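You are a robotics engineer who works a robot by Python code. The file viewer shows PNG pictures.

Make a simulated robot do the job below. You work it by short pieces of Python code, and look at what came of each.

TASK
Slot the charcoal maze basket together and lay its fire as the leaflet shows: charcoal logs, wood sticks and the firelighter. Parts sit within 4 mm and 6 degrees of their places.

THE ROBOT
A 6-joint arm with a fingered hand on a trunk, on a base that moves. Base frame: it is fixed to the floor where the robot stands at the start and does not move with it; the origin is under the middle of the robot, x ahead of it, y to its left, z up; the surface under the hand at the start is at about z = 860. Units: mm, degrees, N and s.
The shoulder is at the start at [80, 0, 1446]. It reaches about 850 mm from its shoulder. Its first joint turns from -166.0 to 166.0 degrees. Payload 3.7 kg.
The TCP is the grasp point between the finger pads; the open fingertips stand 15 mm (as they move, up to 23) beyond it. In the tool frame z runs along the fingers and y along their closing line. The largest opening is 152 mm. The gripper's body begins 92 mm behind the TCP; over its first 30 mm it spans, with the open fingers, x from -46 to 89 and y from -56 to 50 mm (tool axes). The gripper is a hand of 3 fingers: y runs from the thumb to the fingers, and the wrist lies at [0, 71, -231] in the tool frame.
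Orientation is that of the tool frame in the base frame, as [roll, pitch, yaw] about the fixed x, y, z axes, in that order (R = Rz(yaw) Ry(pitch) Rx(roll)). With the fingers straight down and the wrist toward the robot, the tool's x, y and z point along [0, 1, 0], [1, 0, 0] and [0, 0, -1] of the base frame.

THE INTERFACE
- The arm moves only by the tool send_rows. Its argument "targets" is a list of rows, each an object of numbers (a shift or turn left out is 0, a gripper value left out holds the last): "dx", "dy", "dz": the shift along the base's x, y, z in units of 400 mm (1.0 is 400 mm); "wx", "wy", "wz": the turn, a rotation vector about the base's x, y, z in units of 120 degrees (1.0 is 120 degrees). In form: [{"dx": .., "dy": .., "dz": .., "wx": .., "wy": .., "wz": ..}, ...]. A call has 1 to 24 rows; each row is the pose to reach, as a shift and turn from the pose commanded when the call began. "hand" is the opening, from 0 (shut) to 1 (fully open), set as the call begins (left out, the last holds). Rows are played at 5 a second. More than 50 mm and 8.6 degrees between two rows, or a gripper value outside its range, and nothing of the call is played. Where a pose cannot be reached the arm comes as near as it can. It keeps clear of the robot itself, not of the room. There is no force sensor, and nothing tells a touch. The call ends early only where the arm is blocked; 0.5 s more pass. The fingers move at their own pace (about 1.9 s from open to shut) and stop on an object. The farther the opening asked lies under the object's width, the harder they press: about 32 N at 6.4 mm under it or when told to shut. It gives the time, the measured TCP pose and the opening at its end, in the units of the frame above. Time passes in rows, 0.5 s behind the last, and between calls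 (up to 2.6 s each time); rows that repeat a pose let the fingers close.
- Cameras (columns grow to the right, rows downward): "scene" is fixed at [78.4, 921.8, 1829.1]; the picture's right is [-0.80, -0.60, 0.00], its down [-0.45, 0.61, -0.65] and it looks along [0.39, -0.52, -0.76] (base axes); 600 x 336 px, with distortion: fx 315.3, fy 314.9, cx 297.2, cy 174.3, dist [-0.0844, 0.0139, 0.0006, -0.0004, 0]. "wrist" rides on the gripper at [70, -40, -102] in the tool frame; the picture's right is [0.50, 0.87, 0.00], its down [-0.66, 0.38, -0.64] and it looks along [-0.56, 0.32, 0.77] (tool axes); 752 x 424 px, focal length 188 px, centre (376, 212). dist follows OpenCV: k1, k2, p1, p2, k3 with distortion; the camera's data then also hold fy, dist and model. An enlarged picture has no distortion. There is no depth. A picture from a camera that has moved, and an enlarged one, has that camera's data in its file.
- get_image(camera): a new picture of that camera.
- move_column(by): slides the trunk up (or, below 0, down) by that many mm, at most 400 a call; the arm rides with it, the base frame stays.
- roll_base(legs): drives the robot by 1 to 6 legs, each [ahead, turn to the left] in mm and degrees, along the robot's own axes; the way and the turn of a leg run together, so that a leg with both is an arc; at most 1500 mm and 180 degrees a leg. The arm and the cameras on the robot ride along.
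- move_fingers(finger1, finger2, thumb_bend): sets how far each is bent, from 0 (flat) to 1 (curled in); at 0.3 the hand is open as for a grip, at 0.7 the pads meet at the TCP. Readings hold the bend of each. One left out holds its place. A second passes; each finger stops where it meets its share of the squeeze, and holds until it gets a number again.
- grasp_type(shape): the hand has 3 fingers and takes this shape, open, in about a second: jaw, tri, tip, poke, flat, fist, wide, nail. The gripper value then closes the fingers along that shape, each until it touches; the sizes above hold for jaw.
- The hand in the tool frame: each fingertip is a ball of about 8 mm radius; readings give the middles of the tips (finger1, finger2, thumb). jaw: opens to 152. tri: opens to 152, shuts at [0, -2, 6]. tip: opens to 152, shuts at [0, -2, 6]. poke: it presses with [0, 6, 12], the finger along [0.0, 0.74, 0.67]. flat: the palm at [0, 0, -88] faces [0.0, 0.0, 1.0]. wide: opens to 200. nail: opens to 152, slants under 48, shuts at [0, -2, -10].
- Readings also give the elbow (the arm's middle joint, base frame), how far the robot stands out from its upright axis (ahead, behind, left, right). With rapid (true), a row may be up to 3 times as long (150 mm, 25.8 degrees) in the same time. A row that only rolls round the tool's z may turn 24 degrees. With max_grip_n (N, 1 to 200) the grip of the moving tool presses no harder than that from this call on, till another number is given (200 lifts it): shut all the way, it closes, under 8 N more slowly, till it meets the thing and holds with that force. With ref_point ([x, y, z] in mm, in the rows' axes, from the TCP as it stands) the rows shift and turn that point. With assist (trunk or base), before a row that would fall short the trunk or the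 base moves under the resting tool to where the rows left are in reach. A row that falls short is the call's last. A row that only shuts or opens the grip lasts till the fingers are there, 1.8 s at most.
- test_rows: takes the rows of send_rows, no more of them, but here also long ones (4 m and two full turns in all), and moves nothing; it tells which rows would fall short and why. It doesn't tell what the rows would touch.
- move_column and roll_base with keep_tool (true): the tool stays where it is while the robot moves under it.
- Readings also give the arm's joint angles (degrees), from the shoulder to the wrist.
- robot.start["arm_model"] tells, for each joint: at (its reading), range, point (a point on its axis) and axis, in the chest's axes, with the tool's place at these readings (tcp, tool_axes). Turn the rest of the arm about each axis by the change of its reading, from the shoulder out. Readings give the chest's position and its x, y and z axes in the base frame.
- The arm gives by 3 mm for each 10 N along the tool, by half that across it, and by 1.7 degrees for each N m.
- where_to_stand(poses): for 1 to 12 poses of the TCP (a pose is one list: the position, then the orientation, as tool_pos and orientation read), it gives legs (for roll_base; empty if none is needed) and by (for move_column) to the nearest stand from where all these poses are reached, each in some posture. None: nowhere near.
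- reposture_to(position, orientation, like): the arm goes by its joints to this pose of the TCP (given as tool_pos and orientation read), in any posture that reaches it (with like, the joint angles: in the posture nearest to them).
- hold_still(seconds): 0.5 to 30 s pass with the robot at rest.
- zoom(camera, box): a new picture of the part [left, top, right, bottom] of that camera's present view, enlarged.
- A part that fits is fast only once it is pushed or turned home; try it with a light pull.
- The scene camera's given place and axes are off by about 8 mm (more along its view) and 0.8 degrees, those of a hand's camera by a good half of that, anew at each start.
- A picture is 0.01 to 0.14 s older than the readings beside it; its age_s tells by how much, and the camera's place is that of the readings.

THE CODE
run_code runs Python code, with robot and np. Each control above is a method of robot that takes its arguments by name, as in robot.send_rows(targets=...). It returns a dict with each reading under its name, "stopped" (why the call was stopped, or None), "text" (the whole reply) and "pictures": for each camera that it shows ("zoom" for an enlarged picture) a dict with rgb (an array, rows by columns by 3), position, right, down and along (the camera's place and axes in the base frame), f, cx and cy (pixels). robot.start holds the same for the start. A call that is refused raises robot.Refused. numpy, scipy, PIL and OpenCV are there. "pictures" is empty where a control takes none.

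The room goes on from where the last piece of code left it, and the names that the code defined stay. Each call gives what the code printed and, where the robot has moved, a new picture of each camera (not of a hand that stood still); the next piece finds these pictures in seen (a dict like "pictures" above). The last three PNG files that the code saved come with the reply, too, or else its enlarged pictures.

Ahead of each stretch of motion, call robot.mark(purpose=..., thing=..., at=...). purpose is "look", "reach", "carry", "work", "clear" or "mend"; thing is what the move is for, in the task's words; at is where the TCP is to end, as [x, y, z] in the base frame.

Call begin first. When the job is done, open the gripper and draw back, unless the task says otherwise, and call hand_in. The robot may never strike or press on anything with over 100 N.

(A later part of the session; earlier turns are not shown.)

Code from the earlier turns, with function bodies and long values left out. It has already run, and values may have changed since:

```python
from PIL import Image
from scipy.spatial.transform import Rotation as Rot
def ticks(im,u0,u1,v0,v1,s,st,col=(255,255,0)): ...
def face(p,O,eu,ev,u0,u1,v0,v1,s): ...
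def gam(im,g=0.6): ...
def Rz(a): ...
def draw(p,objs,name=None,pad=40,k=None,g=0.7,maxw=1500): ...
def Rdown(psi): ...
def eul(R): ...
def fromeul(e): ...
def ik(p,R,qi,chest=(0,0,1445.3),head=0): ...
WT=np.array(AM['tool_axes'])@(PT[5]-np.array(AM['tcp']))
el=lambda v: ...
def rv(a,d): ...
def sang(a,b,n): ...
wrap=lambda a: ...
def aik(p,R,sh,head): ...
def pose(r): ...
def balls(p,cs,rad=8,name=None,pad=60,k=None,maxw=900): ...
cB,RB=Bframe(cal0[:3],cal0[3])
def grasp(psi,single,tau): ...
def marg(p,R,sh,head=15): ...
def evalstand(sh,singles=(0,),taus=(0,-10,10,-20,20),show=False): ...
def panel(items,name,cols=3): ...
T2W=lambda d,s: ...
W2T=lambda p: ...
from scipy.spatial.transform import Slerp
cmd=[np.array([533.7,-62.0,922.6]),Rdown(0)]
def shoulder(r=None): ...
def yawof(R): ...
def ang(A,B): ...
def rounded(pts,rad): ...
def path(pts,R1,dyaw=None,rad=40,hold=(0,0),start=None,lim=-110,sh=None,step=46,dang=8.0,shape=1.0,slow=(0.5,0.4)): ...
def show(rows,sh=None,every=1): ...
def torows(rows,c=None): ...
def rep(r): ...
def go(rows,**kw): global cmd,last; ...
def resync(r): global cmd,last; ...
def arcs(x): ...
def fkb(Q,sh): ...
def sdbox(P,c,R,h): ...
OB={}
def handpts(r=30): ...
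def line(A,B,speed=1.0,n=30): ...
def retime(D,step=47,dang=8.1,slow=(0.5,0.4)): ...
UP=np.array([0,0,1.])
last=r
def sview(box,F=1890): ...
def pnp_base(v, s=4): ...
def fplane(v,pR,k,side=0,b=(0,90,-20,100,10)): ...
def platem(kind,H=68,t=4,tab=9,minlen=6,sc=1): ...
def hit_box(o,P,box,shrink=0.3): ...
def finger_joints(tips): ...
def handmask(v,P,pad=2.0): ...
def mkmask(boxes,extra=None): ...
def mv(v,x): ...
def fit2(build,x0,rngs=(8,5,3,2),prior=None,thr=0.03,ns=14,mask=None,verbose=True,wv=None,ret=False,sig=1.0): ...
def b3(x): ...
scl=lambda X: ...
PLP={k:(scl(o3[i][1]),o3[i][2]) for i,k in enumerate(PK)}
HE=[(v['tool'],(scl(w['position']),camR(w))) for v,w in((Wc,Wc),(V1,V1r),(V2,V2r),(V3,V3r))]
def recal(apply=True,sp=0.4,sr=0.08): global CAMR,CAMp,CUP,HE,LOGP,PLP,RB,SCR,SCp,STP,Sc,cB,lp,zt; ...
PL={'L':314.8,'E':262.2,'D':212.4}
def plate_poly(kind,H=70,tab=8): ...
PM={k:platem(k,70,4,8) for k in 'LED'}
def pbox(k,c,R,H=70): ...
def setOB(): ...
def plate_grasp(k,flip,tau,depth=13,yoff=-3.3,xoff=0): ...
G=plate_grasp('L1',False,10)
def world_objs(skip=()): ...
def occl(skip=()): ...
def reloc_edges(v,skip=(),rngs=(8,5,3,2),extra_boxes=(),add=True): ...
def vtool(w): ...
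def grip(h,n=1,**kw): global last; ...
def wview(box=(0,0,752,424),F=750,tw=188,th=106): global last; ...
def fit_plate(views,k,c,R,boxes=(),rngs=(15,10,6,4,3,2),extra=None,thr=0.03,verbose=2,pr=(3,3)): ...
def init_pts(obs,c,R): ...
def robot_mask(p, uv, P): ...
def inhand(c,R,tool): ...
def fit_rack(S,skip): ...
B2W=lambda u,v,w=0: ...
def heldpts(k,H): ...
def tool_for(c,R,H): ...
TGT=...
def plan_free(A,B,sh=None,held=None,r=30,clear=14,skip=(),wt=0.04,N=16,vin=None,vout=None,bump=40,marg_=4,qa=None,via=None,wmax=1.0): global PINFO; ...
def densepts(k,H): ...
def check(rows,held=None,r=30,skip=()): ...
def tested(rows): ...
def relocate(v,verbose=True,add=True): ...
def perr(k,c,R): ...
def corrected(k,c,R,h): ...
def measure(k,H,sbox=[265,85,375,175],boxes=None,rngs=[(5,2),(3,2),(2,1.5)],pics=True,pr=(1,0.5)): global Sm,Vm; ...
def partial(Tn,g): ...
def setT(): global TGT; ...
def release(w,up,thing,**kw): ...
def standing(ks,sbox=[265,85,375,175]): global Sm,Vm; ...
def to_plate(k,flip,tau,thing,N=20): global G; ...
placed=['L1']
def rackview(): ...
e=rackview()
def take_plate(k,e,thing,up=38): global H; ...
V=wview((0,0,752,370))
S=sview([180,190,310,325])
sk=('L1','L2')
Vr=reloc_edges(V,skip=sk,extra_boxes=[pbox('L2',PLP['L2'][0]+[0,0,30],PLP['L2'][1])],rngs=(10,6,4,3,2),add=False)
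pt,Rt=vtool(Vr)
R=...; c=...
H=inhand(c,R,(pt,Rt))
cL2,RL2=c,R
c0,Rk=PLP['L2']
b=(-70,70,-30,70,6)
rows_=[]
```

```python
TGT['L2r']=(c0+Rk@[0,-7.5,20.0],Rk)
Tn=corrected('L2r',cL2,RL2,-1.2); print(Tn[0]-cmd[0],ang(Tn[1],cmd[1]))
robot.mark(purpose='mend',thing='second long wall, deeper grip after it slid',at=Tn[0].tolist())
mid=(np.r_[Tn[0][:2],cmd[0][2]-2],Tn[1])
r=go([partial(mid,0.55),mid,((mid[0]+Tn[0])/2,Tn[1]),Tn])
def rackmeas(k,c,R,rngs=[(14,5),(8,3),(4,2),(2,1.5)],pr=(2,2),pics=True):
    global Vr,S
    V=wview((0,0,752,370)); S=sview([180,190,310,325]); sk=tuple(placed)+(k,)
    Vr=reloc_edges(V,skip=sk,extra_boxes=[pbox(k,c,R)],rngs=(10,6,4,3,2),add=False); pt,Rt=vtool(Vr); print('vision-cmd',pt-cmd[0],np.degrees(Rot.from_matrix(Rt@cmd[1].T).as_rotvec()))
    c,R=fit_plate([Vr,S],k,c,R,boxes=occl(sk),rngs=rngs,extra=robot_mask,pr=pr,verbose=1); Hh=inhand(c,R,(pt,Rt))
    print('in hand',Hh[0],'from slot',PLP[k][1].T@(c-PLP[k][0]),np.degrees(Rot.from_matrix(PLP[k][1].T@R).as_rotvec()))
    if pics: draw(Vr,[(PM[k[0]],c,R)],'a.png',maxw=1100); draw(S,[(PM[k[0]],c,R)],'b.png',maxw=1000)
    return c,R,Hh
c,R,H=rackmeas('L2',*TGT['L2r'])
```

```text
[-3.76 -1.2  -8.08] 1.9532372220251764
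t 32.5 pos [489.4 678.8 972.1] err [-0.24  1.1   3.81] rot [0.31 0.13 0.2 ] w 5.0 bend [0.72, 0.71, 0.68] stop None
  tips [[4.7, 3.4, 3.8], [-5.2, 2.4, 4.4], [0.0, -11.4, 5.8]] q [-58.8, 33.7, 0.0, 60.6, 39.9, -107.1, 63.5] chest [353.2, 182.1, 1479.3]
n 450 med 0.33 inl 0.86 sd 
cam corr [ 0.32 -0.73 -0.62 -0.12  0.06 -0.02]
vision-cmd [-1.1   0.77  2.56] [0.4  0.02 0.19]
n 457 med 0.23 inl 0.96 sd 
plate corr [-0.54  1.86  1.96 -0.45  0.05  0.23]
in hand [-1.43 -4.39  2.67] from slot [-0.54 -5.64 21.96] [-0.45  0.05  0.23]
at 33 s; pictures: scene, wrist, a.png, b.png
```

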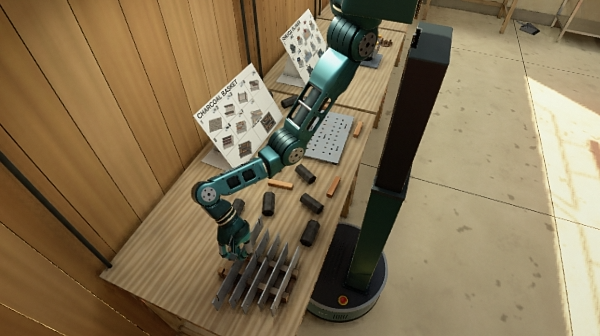

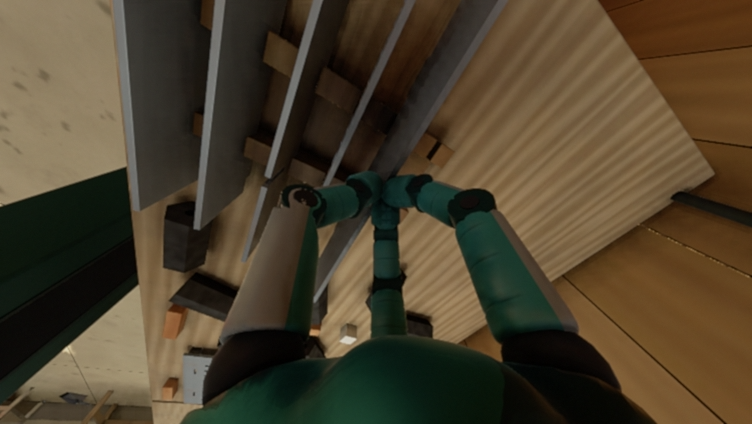

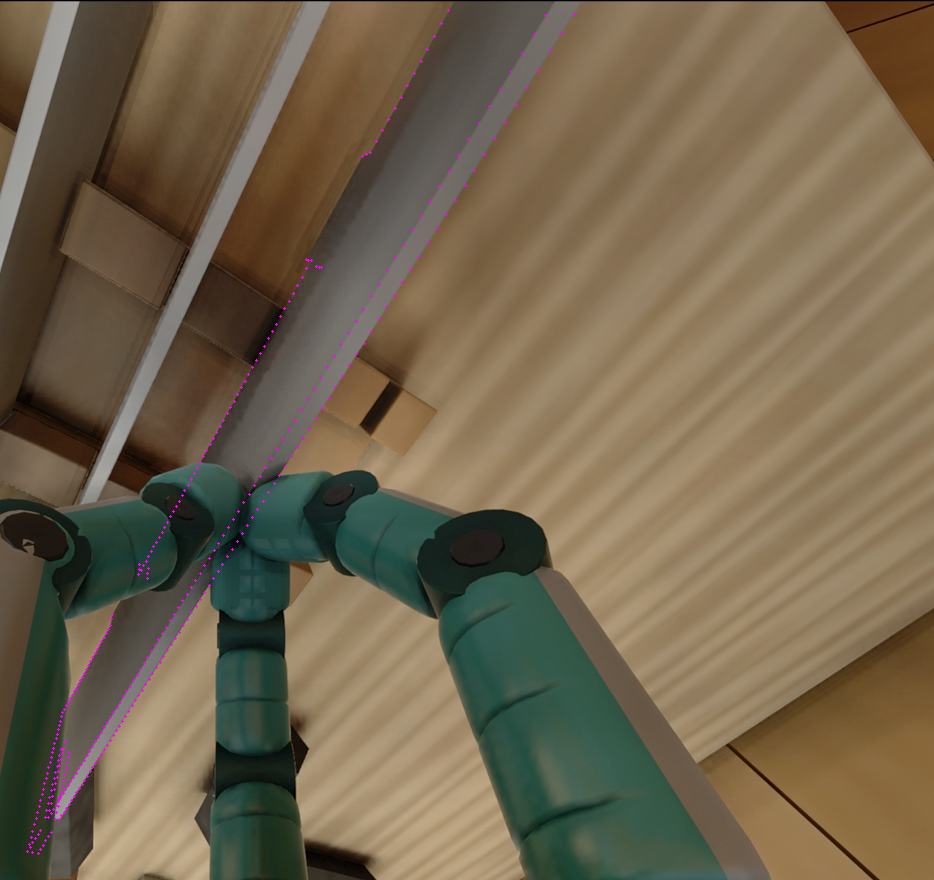

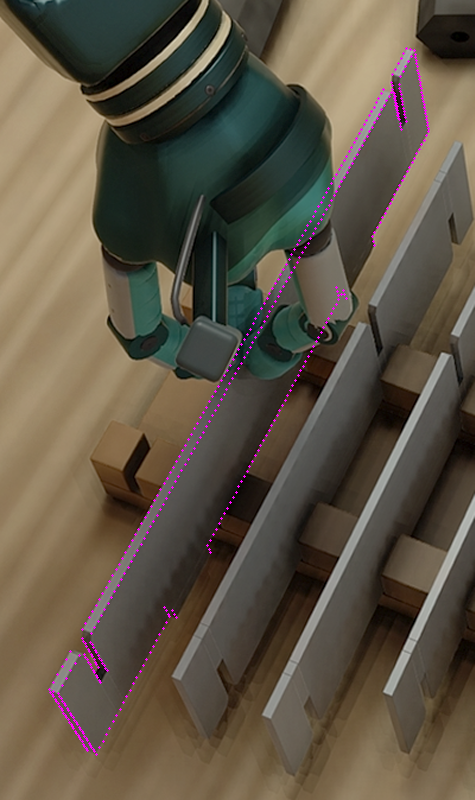

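```python
p_=cmd[0].copy()
r=go([(p_,cmd[1]),(p_+[0,0,-4],cmd[1]),(p_+[0,0,-10],cmd[1]),(p_+[0,0,-14],cmd[1])],hand=17/152)
c,R,H=rackmeas('L2',c,R)
```

```text
t 34.5 pos [490.1 678.8 954.2] err [ 0.46  1.1  -0.09] rot [0.21 0.1  0.1 ] w 18.4 bend [0.66, 0.66, 0.65] stop None
  tips [[13.7, 8.5, 6.1], [-13.8, 8.0, 5.6], [-0.1, -17.0, 5.8]] q [-58.7, 34.1, 0.0, 56.0, 39.2, -104.0, 60.8] chest [353.2, 182.3, 1479.2]
n 393 med 0.38 inl 0.83 sd 
cam corr [ 0.08  0.54 -0.32 -0.09 -0.13  0.04]
vision-cmd [-0.8   0.65 -0.47] [0.3  0.04 0.18]
n 449 med 0.22 inl 0.96 sd 
plate corr [ 0.02 -0.43 -0.25  0.4  -0.05 -0.02]
in hand [  1.2   -5.23 -13.9 ] from slot [-0.52 -6.08 21.72] [-0.05 -0.    0.21]
at 35 s; pictures: scene, wrist, a.png, b.png
```

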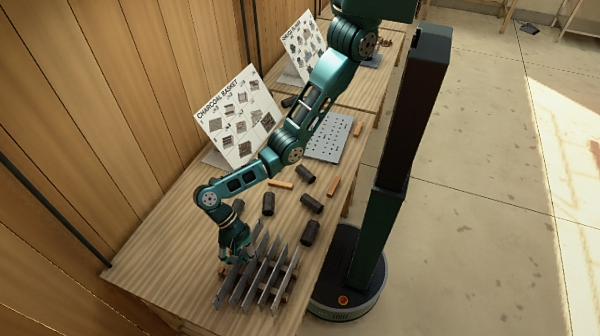

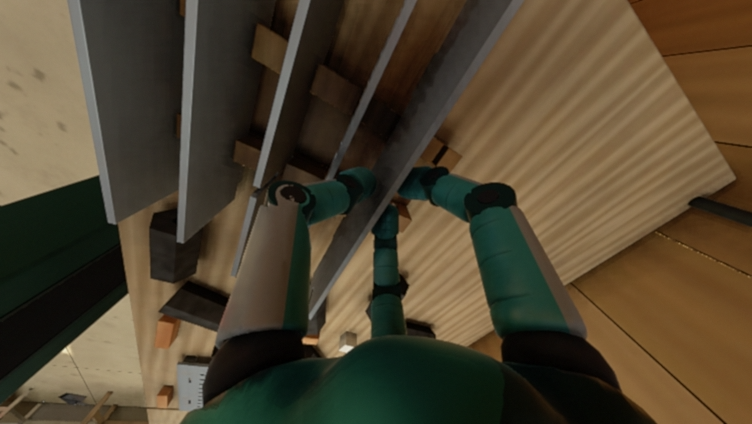

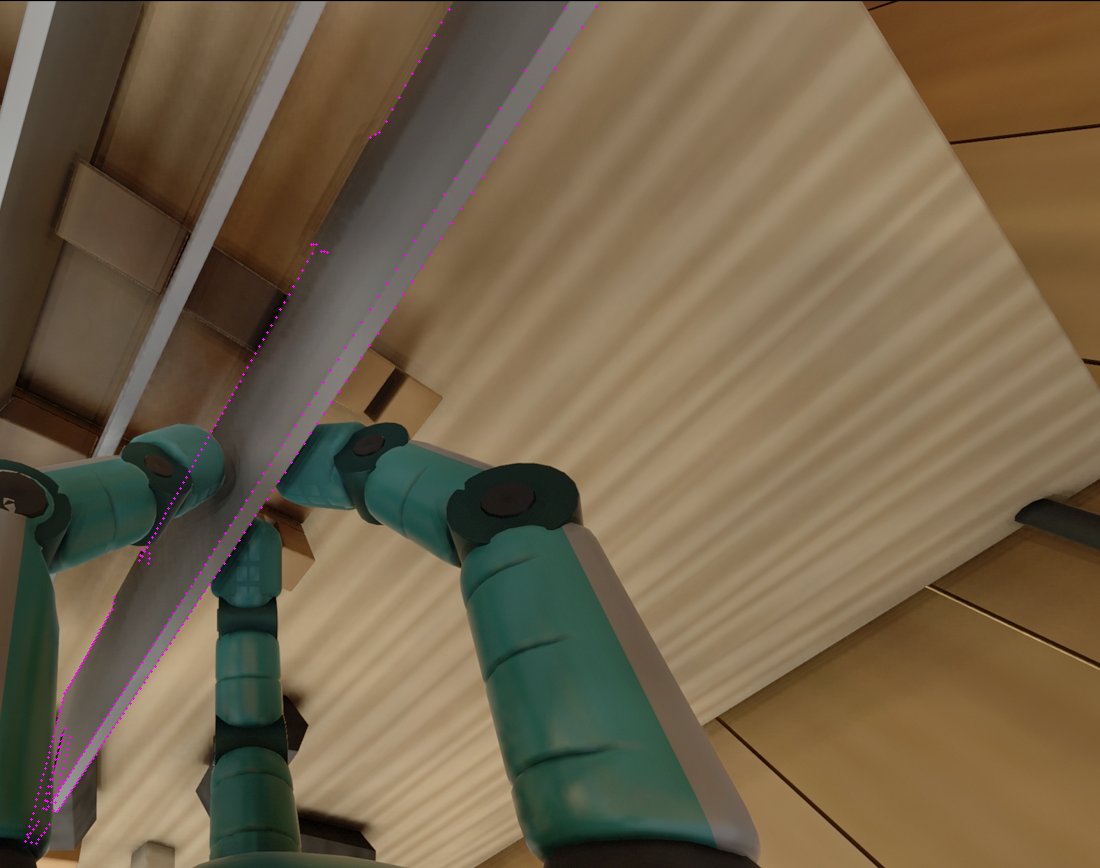

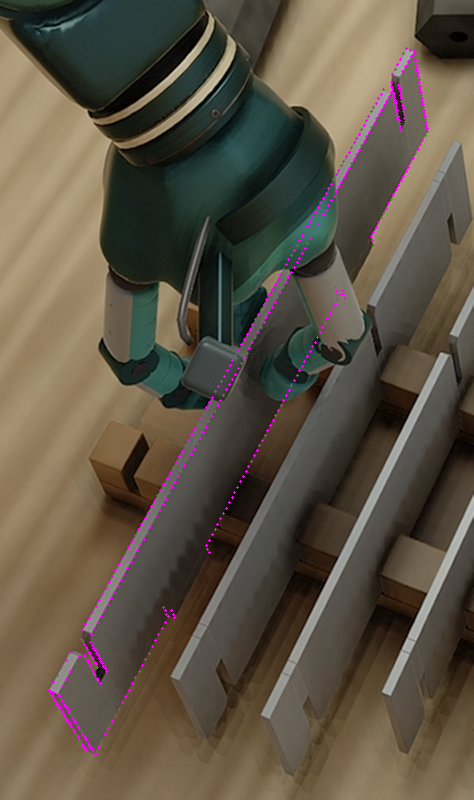

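```python
grip(0.0)
robot.mark(purpose='carry',thing='second long wall',at=(TGT['L2'][0]-[0,0,14]).tolist())
r=go(retime(line(cmd,(cmd[0]+[0,0,20],cmd[1]),0.3),slow=(0.15,0.25)))
c,R,H=rackmeas('L2',c+[0,0,19.5],R)
```

```text
t 35.6 pos [489.7 676.9 953. ] err [ 0.06 -0.8  -1.29] rot [ 0.14 -0.02  0.09] w 5.1 bend [0.7, 0.71, 0.67] stop None
  tips [[8.9, 4.6, 4.3], [-5.0, 3.2, 5.5], [-0.7, -13.5, 6.1]] q [-58.7, 33.9, 0.0, 56.5, 39.2, -104.3, 61.0] chest [353.3, 182.1, 1479.2]
t 36.5 pos [489.2 677.8 973.9] err [-0.44  0.1  -0.39] rot [-0.05 -0.07  0.19] w 4.6 bend [0.71, 0.71, 0.68] stop None
  tips [[4.8, 3.3, 4.1], [-5.2, 2.7, 5.0], [0.0, -11.1, 6.6]] q [-58.7, 33.5, 0.0, 61.6, 40.0, -108.1, 64.3] chest [353.8, 183.3, 1479.4]
n 437 med 0.35 inl 0.86 sd 
cam corr [-0.55 -0.04 -0.92 -0.08 -0.01  0.09]
vision-cmd [-0.67 -0.85 -0.46] [-0.02 -0.04  0.2 ]
n 448 med 0.38 inl 0.9 sd 
plate corr [ 0.57  0.67  1.59 -0.24  0.32 -0.31]
in hand [  2.19  -4.31 -14.84] from slot [ 0.04 -5.4  42.8 ] [-0.29  0.31 -0.09]
at 37 s; pictures: scene, wrist, a.png, b.png
```

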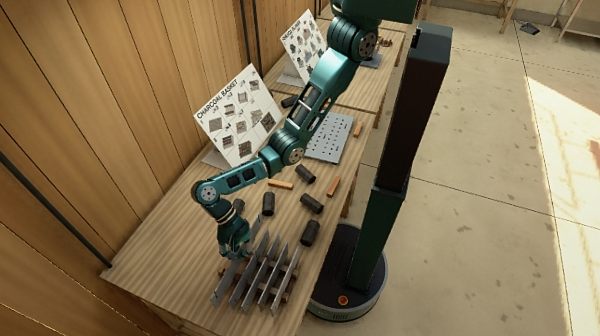

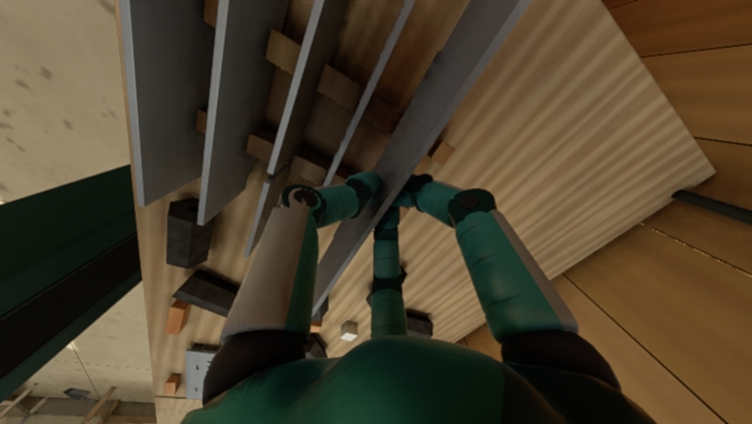

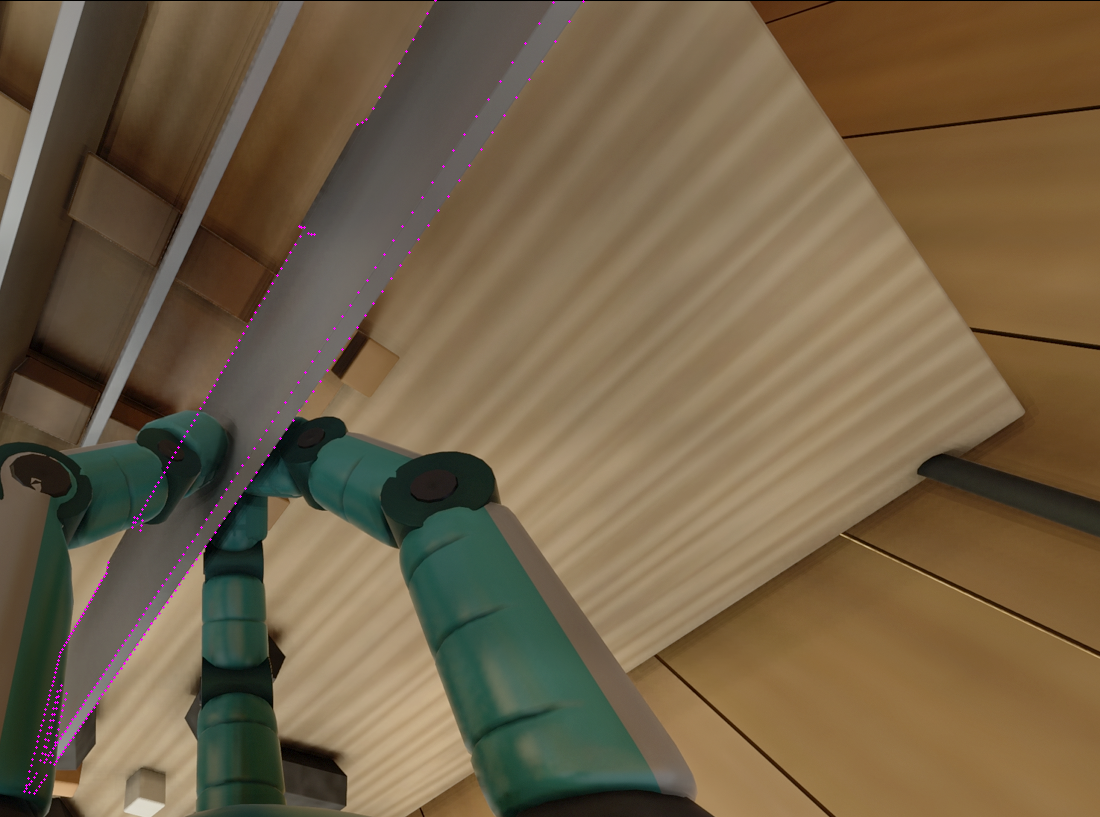

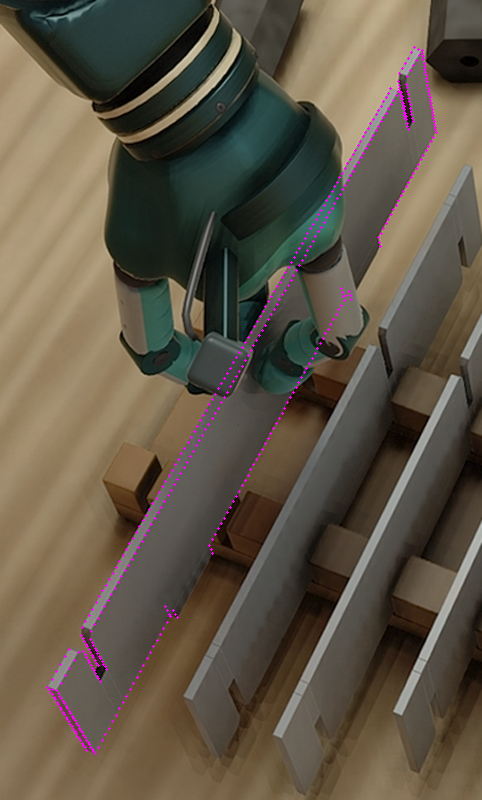

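```python
cp_=np.array(last['chest position']); hd=shoulder()[1]
OB['column']=(np.r_[cp_[:2],1000]+Rz(hd)@[-150,0,0],Rz(hd),np.array([90,125,700.]))
def setOB2(held=None):
    setOB()
    OB['rack']=(OB_rack0[0],OB_rack0[1],OB_rack0[2])
    for k in placed: OB[k]=pbox(k,*PLP[k])
    if held: OB.pop(held,None)
OB_rack0=(OB['rack'][0]+[0,0,1],OB['rack'][1],np.array([125,52,19.]))
def carry_plate(k,h,N=20,via=None,clear=25,bump=40,wt=0.04):
    setOB2(k); Tu=tool_for(TGT[k][0]+[0,0,h],TGT[k][1],H)
    L=PL[k[0]]/2; hp=H[0]+np.array([[x,0,z] for x in np.linspace(-L,L,17) for z in(-30,-70 if k[0]=='E' else -78)])@H[1].T
    D=plan_free(cmd,Tu,held=hp,r=10,clear=clear,vin=-UP,N=N,via=via,bump=bump,wt=wt)
    rows=retime(D,slow=(0.35,0.3),dang=8.4); print(len(rows)); check(rows,densepts(k,H),r=10); return rows
rows=carry_plate('L2',20); show(rows,every=2); tested(rows)
```

```text
free: {'len': 788.7, 'rot': 180.2, 'tilt': 14.2, 'clear': -1.8, 'ends': 12.0, 'mid': -1.8, 'jm': 2.6}
24
clear: 15rack 17rack 21rack 24rack 25rack 23log2 23log2 23log1 23log1 33log0 35cube 30log4 23log3 23log3 -1L1 -1L1 -2L1 23base 23base 24base 25base 22base 15base 10base
0 [498. 663. 978.] T [245. 512.] yaw 11 tilt 8 (array([ -57.,   30.,   69.,   41., -109.,   69.]), 6)
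2 [531. 605. 986.] T [261. 447.] yaw -4 tilt 8 (array([ -50.,   19.,   89.,   44., -111.,   81.]), 4)
4 [563. 534. 988.] T [274. 370.] yaw -20 tilt 8 (array([ -40.,    8.,  105.,   45., -111.,   90.]), 4)
6 [592. 461. 989.] T [282. 293.] yaw -36 tilt 8 (array([ -28.,   -2.,  117.,   45., -109.,   94.]), 6)
8 [615. 390. 989.] T [287. 218.] yaw -53 tilt 8 (array([ -13.,   -9.,  124.,   45., -109.,   95.]), 6)
10 [633. 321. 989.] T [286. 146.] yaw -69 tilt 7 (array([   5.,  -14.,  128.,   45., -110.,   94.]), 5)
12 [639. 250. 989.] T [274.  76.] yaw -85 tilt 7 (array([  23.,  -17.,  131.,   44., -111.,   92.]), 4)
14 [625. 172. 987.] T [240.   4.] yaw -100 tilt 10 (array([  43.,  -20.,  134.,   41., -112.,   85.]), 3)
16 [594.  93. 977.] T [189. -64.] yaw -115 tilt 14 (array([  65.,  -22.,  133.,   36., -112.,   75.]), 3)
18 [571.  36. 974.] T [ 152. -113.] yaw -131 tilt 14 (array([  78.,  -18.,  130.,   36., -111.,   77.]), 4)
20 [557. -21. 974.] T [ 124. -165.] yaw -147 tilt 11 (array([  89.,  -10.,  123.,   39., -111.,   84.]), 4)
22 [548. -55. 961.] T [ 107. -195.] yaw -160 tilt 8 (array([  95.,   -6.,  116.,   42., -105.,   89.]), 10)
23 [548. -56. 956.] T [ 106. -196.] yaw -163 tilt 8 (array([  96.,   -7.,  115.,   42., -103.,   91.]), 12)
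at 37 s; pictures: scene, wrist
```

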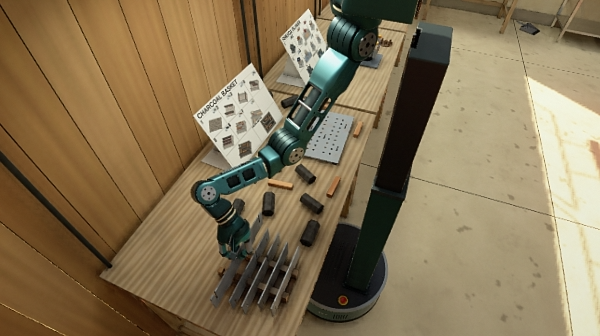

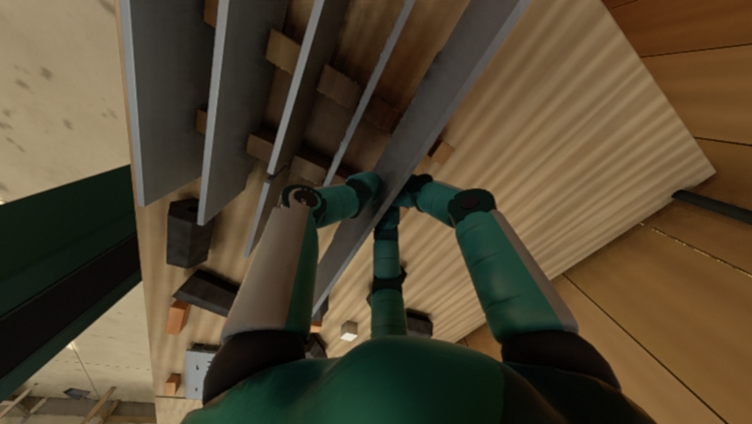

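```python
OB['fat']=(B2W(0,109+70,0),RB,np.array([158,70,70.]))
rows=carry_plate('L2',20,via=[np.r_[T2W(270,250),990],np.r_[T2W(200,0),990]],N=22); show(rows,every=2); tested(rows)
```

```text
free: {'len': 814.9, 'rot': 205.6, 'tilt': 35.6, 'clear': 11.5, 'ends': 12.0, 'mid': 11.5, 'jm': 2.2}
28
clear: 15rack 17rack 22rack 26rack 31rack 39rack 43log2 44log1 49log1 54log1 59log1 70log0 68leaflet 62leaflet 64leaflet 70leaflet 77log3 59fat 26fat 3L1 15L1 32base 32base 34base 34base 28base 20base 10base
0 [497. 666. 978.] T [245. 515.] yaw 11 tilt 8 (array([ -57.,   30.,   68.,   41., -109.,   68.]), 6)
2 [526. 620. 987.] T [261. 463.] yaw -4 tilt 9 (array([ -51.,   21.,   85.,   45., -109.,   81.]), 6)
4 [555. 567. 996.] T [275. 404.] yaw -21 tilt 10 (array([ -42.,   11.,  101.,   48., -107.,   92.]), 8)
6 [ 580.  513. 1006.] T [285. 345.] yaw -38 tilt 11 (array([ -32.,    3.,  113.,   50., -105.,  100.]), 10)
8 [ 601.  459. 1017.] T [291. 288.] yaw -54 tilt 13 (array([ -20.,   -4.,  122.,   53., -103.,  106.]), 12)
10 [ 617.  410. 1030.] T [293. 236.] yaw -70 tilt 17 (array([  -5.,   -9.,  128.,   58., -103.,  111.]), 12)
12 [ 627.  365. 1042.] T [292. 190.] yaw -86 tilt 22 (array([  12.,  -13.,  131.,   65., -103.,  114.]), 12)
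14 [ 632.  325. 1054.] T [286. 150.] yaw -101 tilt 28 (array([  29.,  -15.,  131.,   73., -106.,  118.]), 9)
16 [ 627.  287. 1063.] T [272. 115.] yaw -117 tilt 34 (array([  47.,  -17.,  131.,   78., -109.,  124.]), 6)
18 [ 612.  247. 1058.] T [247.  80.] yaw -134 tilt 34 (array([  62.,  -20.,  133.,   77., -112.,  129.]), 3)
20 [ 601.  194. 1032.] T [222.  32.] yaw -150 tilt 28 (array([  74.,  -21.,  133.,   67., -112.,  127.]), 3)
22 [ 599.  104. 1013.] T [197. -54.] yaw -158 tilt 16 (array([  82.,  -16.,  131.,   58., -111.,  119.]), 4)
24 [575.  17. 993.] T [ 151. -132.] yaw -161 tilt 6 (array([  91.,  -10.,  125.,   50., -111.,  106.]), 4)
26 [551. -48. 969.] T [ 111. -189.] yaw -163 tilt 6 (array([  96.,   -6.,  117.,   45., -107.,   94.]), 8)
27 [548. -56. 956.] T [ 106. -196.] yaw -163 tilt 8 (array([  96.,   -7.,  115.,   42., -103.,   91.]), 12)
at 37 s; pictures: scene, wrist
```

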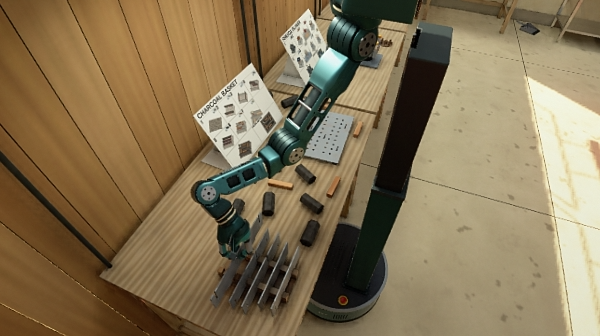

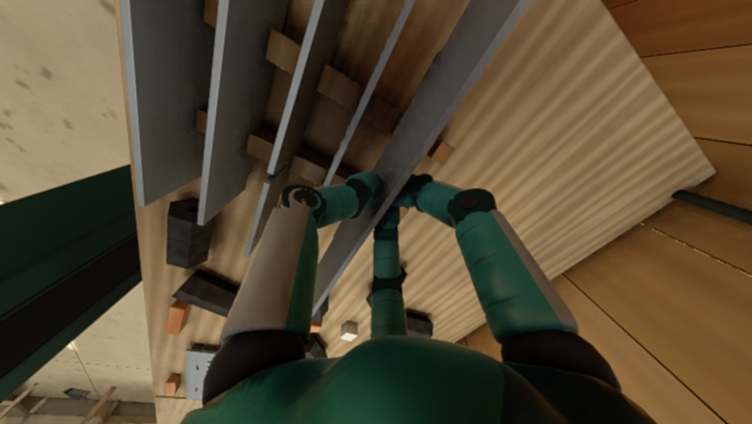

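```python
from scipy.interpolate import PchipInterpolator
def spline_path(A,B,wps,n=200):
    # wps: (position, yaw turned since A, [outward tilt]); the last pose is B
    y0=yawof(A[1]); dyB=wrap(yawof(B[1])-y0); dyB+=360*np.round((wps[-1][1]-dyB)/360)
    K=np.array([np.r_[A[0],0,0]]+[np.r_[w[0],w[1],w[2] if len(w)>2 else 0] for w in wps]+[np.r_[B[0],dyB,0]])
    d=np.diff(K,axis=0); s=np.r_[0,np.cumsum(np.sqrt((np.linalg.norm(d[:,:3],axis=1)/46)**2+(d[:,3]/8)**2))]; s/=s[-1]
    t=np.linspace(0,1,n); X=PchipInterpolator(s,K)(t)
    sl=Slerp([0,1],Rot.from_matrix([Rdown(y0).T@A[1],Rdown(y0+dyB).T@B[1]]))(t).as_matrix(); shp,_=shoulder(); out=[]
    for x,m in zip(X,sl):
        R=Rdown(y0+x[3])@m; dd=x[:3]+R@WT-shp; ax=np.array([dd[1],-dd[0],0]); out.append((x[:3],rv(ax/np.linalg.norm(ax),x[4])@R,1.0))
    return out
TP_=lambda d,s,z:np.r_[T2W(d,s),z]
del OB['fat']
Tu=tool_for(TGT['L2'][0]+[0,0,20],TGT['L2'][1],H)
D=spline_path(cmd,Tu,[(TP_(290,420,997),-33),(TP_(310,265,1026),-80),(TP_(312,130,1044),-120),(TP_(295,-5,1044),-150),(TP_(222,-115,1032),-171),(TP_(125,-190,990),-177.5)])
rows=retime(D,slow=(0.4,0.3),dang=8.4); print(len(rows)); check(rows,densepts('L',H),r=10); show(rows,every=1)
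```

```text
26
clear: 14rack 16rack 22rack 27rack 35rack 44log2 44log2 47log2 52log2 57log2 61log2 57leaflet 42leaflet 44leaflet 49leaflet 58leaflet 51L1 30L1 28L1 28L1 47L1 74log4 69base 50base 27base 10base
0 [502. 666. 978.] T [249. 513.] yaw 10 tilt 8 (array([ -57.,   30.,   68.,   41., -109.,   69.]), 6)
1 [521. 645. 983.] T [262. 488.] yaw 2 tilt 8 (array([ -54.,   26.,   77.,   42., -109.,   75.]), 6)
2 [541. 622. 989.] T [276. 461.] yaw -6 tilt 8 (array([ -50.,   22.,   85.,   43., -109.,   82.]), 6)
3 [558. 598. 994.] T [286. 434.] yaw -14 tilt 8 (array([ -46.,   18.,   93.,   44., -108.,   88.]), 7)
4 [ 573.  574. 1000.] T [293. 406.] yaw -23 tilt 8 (array([ -43.,   14.,  100.,   44., -107.,   94.]), 8)
5 [ 585.  549. 1005.] T [299. 379.] yaw -31 tilt 8 (array([ -40.,   10.,  106.,   43., -106.,   99.]), 9)
6 [ 596.  523. 1011.] T [303. 351.] yaw -40 tilt 8 (array([ -36.,    6.,  112.,   42., -105.,  104.]), 10)
7 [ 606.  497. 1016.] T [306. 323.] yaw -48 tilt 8 (array([ -33.,    3.,  118.,   41., -104.,  109.]), 11)
8 [ 615.  471. 1021.] T [308. 296.] yaw -56 tilt 8 (array([ -29.,   -0.,  123.,   39., -103.,  113.]), 12)
9 [ 624.  444. 1026.] T [310. 268.] yaw -65 tilt 8 (array([ -25.,   -3.,  127.,   38., -102.,  117.]), 13)
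10 [ 633.  418. 1030.] T [312. 240.] yaw -73 tilt 8 (array([ -21.,   -6.,  131.,   36., -101.,  120.]), 14)
11 [ 642.  393. 1035.] T [313. 213.] yaw -82 tilt 8 (array([ -16.,   -8.,  134.,   35., -100.,  124.]), 13)
12 [ 649.  366. 1040.] T [314. 186.] yaw -90 tilt 8 (array([-11., -10., 137.,  33., -99., 127.]), 10)
13 [ 657.  338. 1043.] T [313. 157.] yaw -98 tilt 8 (array([ -6., -11., 139.,  32., -98., 129.]), 8)
14 [ 663.  307. 1044.] T [312. 125.] yaw -107 tilt 8 (array([  1., -13., 141.,  31., -98., 130.]), 6)
15 [ 670.  273. 1044.] T [309.  91.] yaw -115 tilt 8 (array([  9., -14., 142.,  30., -97., 130.]), 5)
16 [ 676.  236. 1044.] T [306.  53.] yaw -124 tilt 8 (array([ 18., -14., 142.,  31., -97., 130.]), 5)
17 [ 680.  196. 1044.] T [299.  13.] yaw -132 tilt 8 (array([ 27., -14., 141.,  31., -98., 129.]), 6)
18 [ 678.  153. 1043.] T [286. -28.] yaw -140 tilt 8 (array([ 38., -13., 141.,  32., -99., 128.]), 6)
19 [ 665.  109. 1040.] T [262. -66.] yaw -149 tilt 8 (array([ 49., -13., 140.,  33., -99., 126.]), 7)
20 [ 646.   67. 1034.] T [ 233. -103.] yaw -155 tilt 8 (array([  60.,  -12.,  138.,   36., -101.,  121.]), 9)
21 [ 624.   26. 1027.] T [ 201. -136.] yaw -159 tilt 8 (array([  71.,  -11.,  135.,   39., -103.,  116.]), 12)
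22 [ 597.  -11. 1014.] T [ 166. -165.] yaw -161 tilt 8 (array([  82.,   -9.,  130.,   41., -105.,  109.]), 10)
23 [570. -41. 995.] T [ 131. -187.] yaw -163 tilt 8 (array([  90.,   -7.,  124.,   43., -106.,  101.]), 9)
24 [555. -52. 973.] T [ 114. -194.] yaw -163 tilt 8 (array([  94.,   -7.,  118.,   42., -105.,   95.]), 10)
25 [548. -56. 956.] T [ 106. -196.] yaw -163 tilt 8 (array([  96.,   -7.,  115.,   42., -103.,   91.]), 12)
at 37 s; pictures: none, as the robot has not moved
```

```python
Tu=tool_for(TGT['L2'][0]+[0,0,26],TGT['L2'][1],H)
D=spline_path(cmd,Tu,[(TP_(290,420,997),-35),(TP_(314,265,1025),-84),(TP_(318,130,1042),-122),(TP_(298,-5,1042),-151),(TP_(222,-115,1028),-171),(TP_(128,-188,992),-177.5)])
rows=retime(D,slow=(0.55,0.45),dang=8.5,step=49); print(len(rows)); check(rows,densepts('L',H),r=10); tested(rows)
assert len(rows)<=24
r=go(rows)
c,R,H=measure('L2',H,sbox=[275,85,385,180],rngs=[(8,3),(5,2),(3,2),(2,1.5)])
```

```text
25
clear: 15rack 17rack 23rack 28rack 37rack 46log2 45log2 46log2 50log2 55log2 59log2 51leaflet 37leaflet 39leaflet 45leaflet 55leaflet 47L1 28L1 25L1 27L1 52L1 70log4 61base 40base 16base
Traceback (most recent call last):
  File "code60", line 4, in <module>
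    assert len(rows)<=24
           ^^^^^^^^^^^^^
AssertionError
at 37 s; pictures: scene, wrist
```

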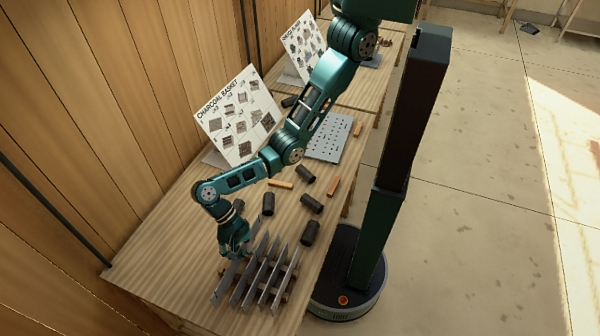

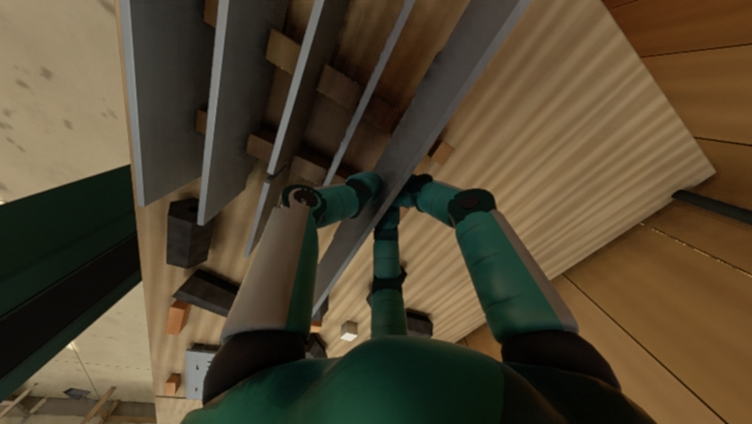

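```python
r=go(rows[:24])
Tu=tool_for(TGT['L2'][0]+[0,0,17],TGT['L2'][1],H)
r=go(retime(line(cmd,Tu,0.35),slow=(0.3,0.08)))
c,R,H=measure('L2',H,sbox=[275,85,385,180],rngs=[(8,3),(5,2),(3,2),(2,1.5)])
```

```text
t 41.8 pos [559.  -48.5 981.4] err [-1.99 -1.19 -3.75] rot [ 0.26  0.11 -0.14] w 4.6 bend [0.71, 0.71, 0.68] stop None
  tips [[4.8, 3.3, 4.1], [-5.2, 2.7, 5.0], [0.0, -11.1, 6.6]] q [92.7, -7.0, 0.0, 121.1, 42.5, -105.6, 97.4] chest [353.6, 180.9, 1479.4]
t 42.9 pos [548.3 -55.  951.9] err [ 0.42  0.6  -0.71] rot [ 0.17  0.38 -0.11] w 4.6 bend [0.71, 0.71, 0.68] stop None
  tips [[4.8, 3.3, 4.1], [-5.2, 2.7, 5.0], [0.0, -11.1, 6.6]] q [95.5, -7.2, 0.0, 114.7, 41.7, -102.5, 90.6] chest [353.5, 180.5, 1479.5]
holes 33 shift [ 1.56 -0.24  0.25] rot [-0.01  0.16  0.03] rms 0.13
vision-cmd [-1.05  0.21 -0.23] [ 0.07  0.48 -0.02]
n 200 med 0.16 inl 0.94 sd [0.14 0.08 0.19 0.04 0.06 0.02]
plate corr [-0.22 -0.25 -0.13 -0.06  0.04 -0.19]
  at [  80. -111.  -10.] err uvw [-0.48 -1.41 16.36]
  at [ -80. -111.  -10.] err uvw [-0.48 -0.8  16.84]
  at [   0. -111.   70.] err uvw [-0.24 -0.58 16.6 ]
  rot uvw [-0.38  0.17 -0.22]
at 43 s; pictures: scene, wrist, a.png, b.png
```

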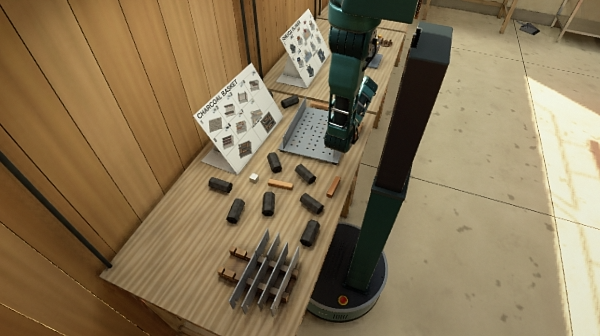

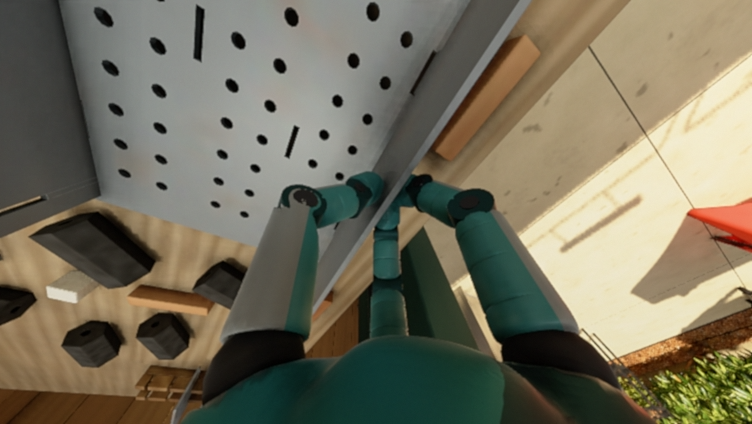

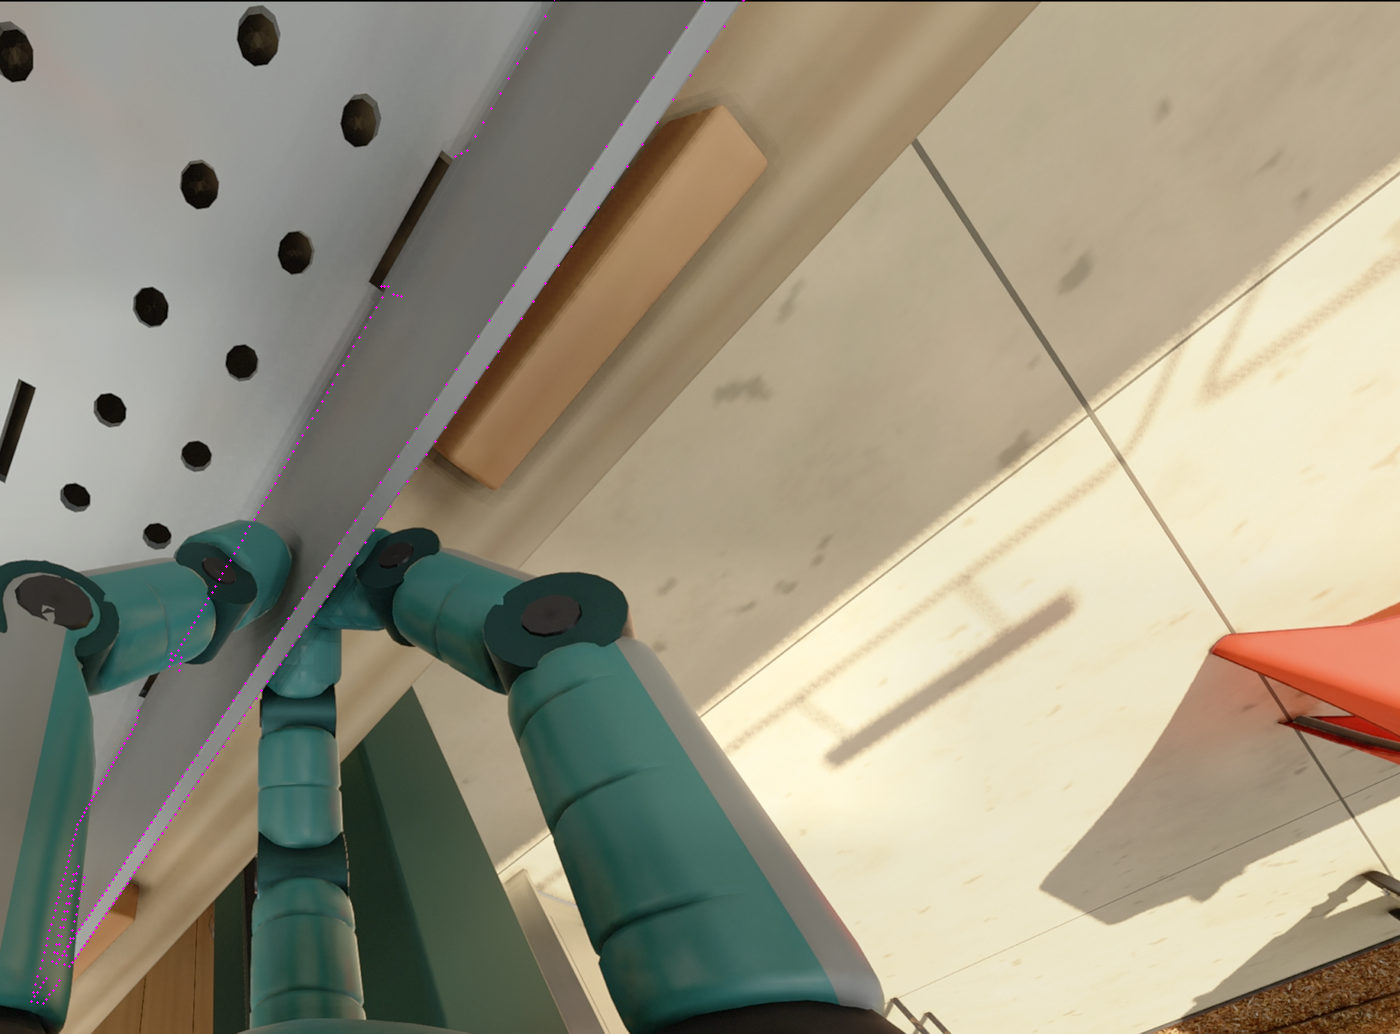

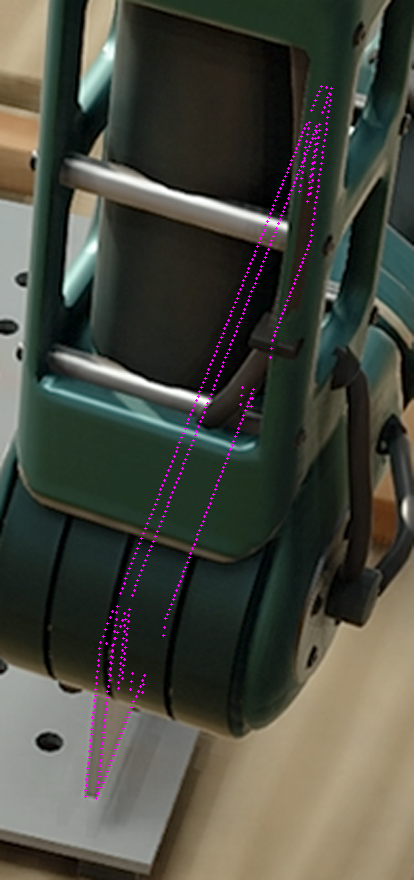

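```python
def step_to(k,c,R,h,g=0.85,n=2):
    Tn=partial(corrected(k,c,R,h),g); print('move',RB.T@(Tn[0]-cmd[0]))
    rows=[(cmd[0]+(Tn[0]-cmd[0])*[1,1,(i+1)/n],Tn[1]) for i in range(n)]; return go(rows)
def quiet(): Image.fromarray(np.zeros((8,8,3),np.uint8)).save('z.png')
step_to('L2',c,R,11.6)
c,R,H=measure('L2',H,sbox=[275,85,385,180],pics=False); quiet()
```

```text
move [ 0.25  0.57 -5.02]
t 43.6 pos [548.1 -57.6 947.1] err [-0.4  -1.93 -0.49] rot [0.   0.05 0.19] w 4.6 bend [0.71, 0.71, 0.68] stop None
  tips [[4.8, 3.3, 4.1], [-5.2, 2.7, 5.0], [0.0, -11.1, 6.6]] q [96.0, -7.2, 0.0, 113.4, 42.2, -102.0, 89.0] chest [353.5, 180.5, 1479.5]
holes 33 shift [ 1.2   0.31 -0.39] rot [ 0.07  0.11 -0.02] rms 0.13
vision-cmd [-1.22 -1.12  0.04] [0.02 0.17 0.29]
n 206 med 0.17 inl 0.94 sd [0.14 0.08 0.19 0.04 0.06 0.02]
plate corr [ 0.01  0.05 -0.13 -0.04 -0.1  -0.06]
  at [  80. -111.  -10.] err uvw [ 1.11 -0.07 11.79]
  at [ -80. -111.  -10.] err uvw [ 1.11 -0.7  11.76]
  at [   0. -111.   70.] err uvw [ 1.1  -0.76 11.77]
  rot uvw [ 0.27 -0.01  0.23]
at 44 s; pictures: scene, wrist, z.png
```

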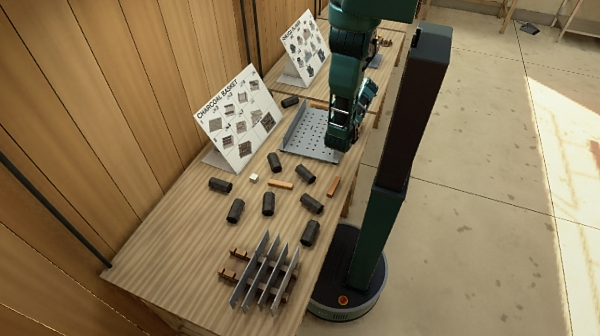

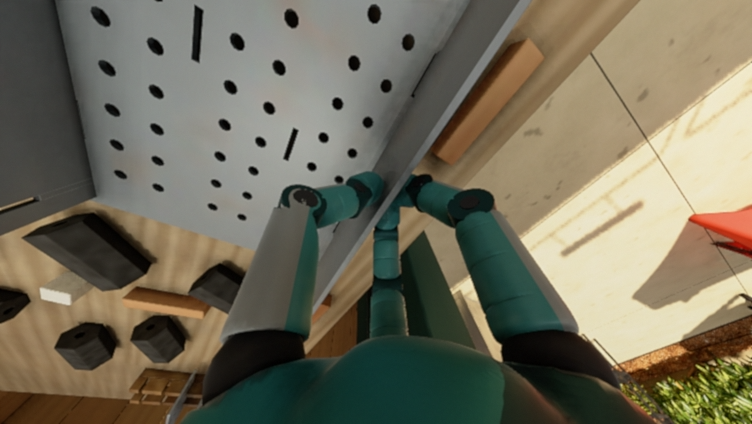

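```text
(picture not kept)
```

```python
robot.mark(purpose='work',thing='second long wall into its slots',at=corrected('L2',c,R,0)[0].tolist())
step_to('L2',c,R,5.5,g=0.5,n=3)
c,R,H=measure('L2',H,sbox=[275,85,385,180],pics=False,rngs=[(8,3),(5,2),(3,2),(2,1.5)]); quiet()
```

```text
move [-0.56  0.35 -6.26]
t 44.5 pos [547.5 -55.2 940.7] err [-1.17 -0.16 -0.63] rot [ 0.2   0.07 -0.21] w 4.6 bend [0.71, 0.71, 0.68] stop None
  tips [[4.8, 3.3, 4.1], [-5.2, 2.7, 5.0], [0.0, -11.1, 6.6]] q [95.8, -7.6, 0.0, 112.2, 41.8, -100.4, 88.5] chest [353.5, 180.7, 1479.5]
holes 31 shift [ 0.17  0.11 -0.78] rot [0.06 0.16 0.05] rms 0.12
vision-cmd [-1.19 -0.5  -0.93] [ 0.09  0.17 -0.12]
n 205 med 0.12 inl 0.93 sd [0.12 0.08 0.19 0.04 0.06 0.02]
plate corr [-0.55 -0.12  0.31  0.02 -0.2   0.06]
  at [  80. -111.  -10.] err uvw [ 0.2  -0.19  4.48]
  at [ -80. -111.  -10.] err uvw [0.2  0.46 5.21]
  at [   0. -111.   70.] err uvw [ 0.57 -0.05  4.84]
  rot uvw [ 0.13  0.26 -0.23]
at 45 s; pictures: scene, wrist, z.png
```

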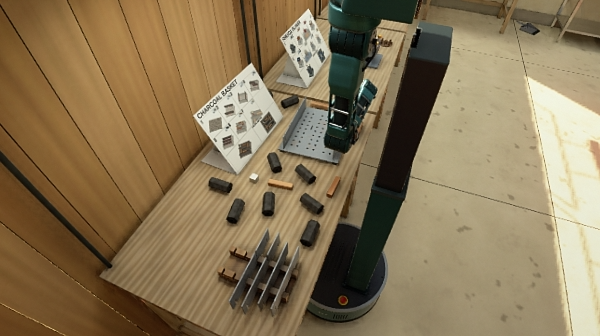

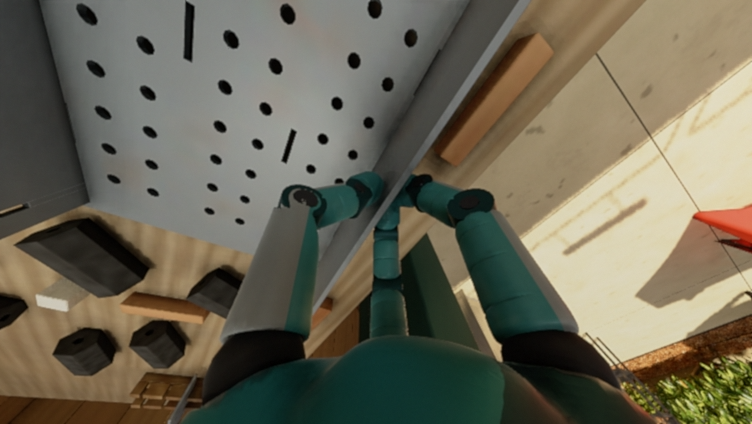

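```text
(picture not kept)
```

```python
r=go([(cmd[0]+[0,0,-3.6],cmd[1]),(cmd[0]+[0,0,-7.2],cmd[1])])
c,R,H=measure('L2',H,sbox=[275,85,385,180],pics=False,rngs=[(8,3),(5,2),(3,2),(2,1.5)]); HE.pop()
assert abs((c-TGT['L2'][0])[2])<0.8
PLP['L2']=TGT['L2']; placed.append('L2')
r=release(24,42,'second long wall')
standing(['L2','L1'],sbox=[265,85,385,180])
```

```text
t 45.1 pos [547.3 -55.2 934.9] err [-1.37 -0.16  0.77] rot [ 0.1   0.04 -0.11] w 4.6 bend [0.72, 0.71, 0.68] stop None
  tips [[4.8, 3.3, 4.1], [-5.2, 2.7, 5.0], [0.0, -11.1, 6.6]] q [95.9, -7.8, 0.0, 111.4, 41.8, -99.7, 87.6] chest [353.4, 180.9, 1479.6]
holes 31 shift [ 0.81 -0.41  0.79] rot [0.09 0.22 0.11] rms 0.21
vision-cmd [-1.48 -0.43  1.99] [-0.03  0.11 -0.02]
n 202 med 0.14 inl 0.96 sd [0.13 0.08 0.2  0.04 0.06 0.02]
plate corr [ 0.04  0.02  0.05 -0.02  0.05 -0.  ]
  at [  80. -111.  -10.] err uvw [ 0.21 -0.29  0.49]
  at [ -80. -111.  -10.] err uvw [0.21 0.11 0.74]
  at [   0. -111.   70.] err uvw [ 0.33 -0.34  0.61]
  rot uvw [ 0.18  0.09 -0.14]
t 47.2 pos [549.3 -54.9 974.6] err [ 0.63  0.14 -1.53] rot [ 0.1   0.04 -0.21] w 24.2 bend [0.64, 0.63, 0.64] stop None
  tips [[17.5, 9.7, 6.0], [-17.6, 9.9, 5.8], [0.5, -19.9, 5.8]] q [95.7, -6.6, 0.0, 119.1, 43.1, -106.1, 94.0] chest [353.6, 182.5, 1479.0]
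holes 31 shift [1.6  0.4  0.83] rot [ 0.05  0.06 -0.01] rms 0.11
vision-cmd [-0.86  0.57 -0.13]
n 259 med 0.15 inl 0.86 sd 
plate corr [-0.71  0.02  0.69  0.09  0.18 -0.1 ]
  at [  80. -111.  -10.] err uvw [ 0.95 -0.27  0.94]
  at [ -80. -111.  -10.] err uvw [ 0.96 -0.01  0.44]
  at [   0. -111.   70.] err uvw [ 0.71 -0.02  0.69]
  rot uvw [-0.09 -0.18 -0.1 ]
n 480 med 0.12 inl 0.96 sd 
plate corr [-0.28 -0.2  -0.22  0.16  0.    0.02]
  at [ 80. 111. -10.] err uvw [-0.39  0.65 -0.16]
  at [-80. 111. -10.] err uvw [-0.38  0.16 -0.05]
  at [ -0. 111.  70.] err uvw [-0.33  0.45 -0.1 ]
  rot uvw [-0.03  0.04  0.17]
at 47 s; pictures: scene, wrist, a.png, b.png
```

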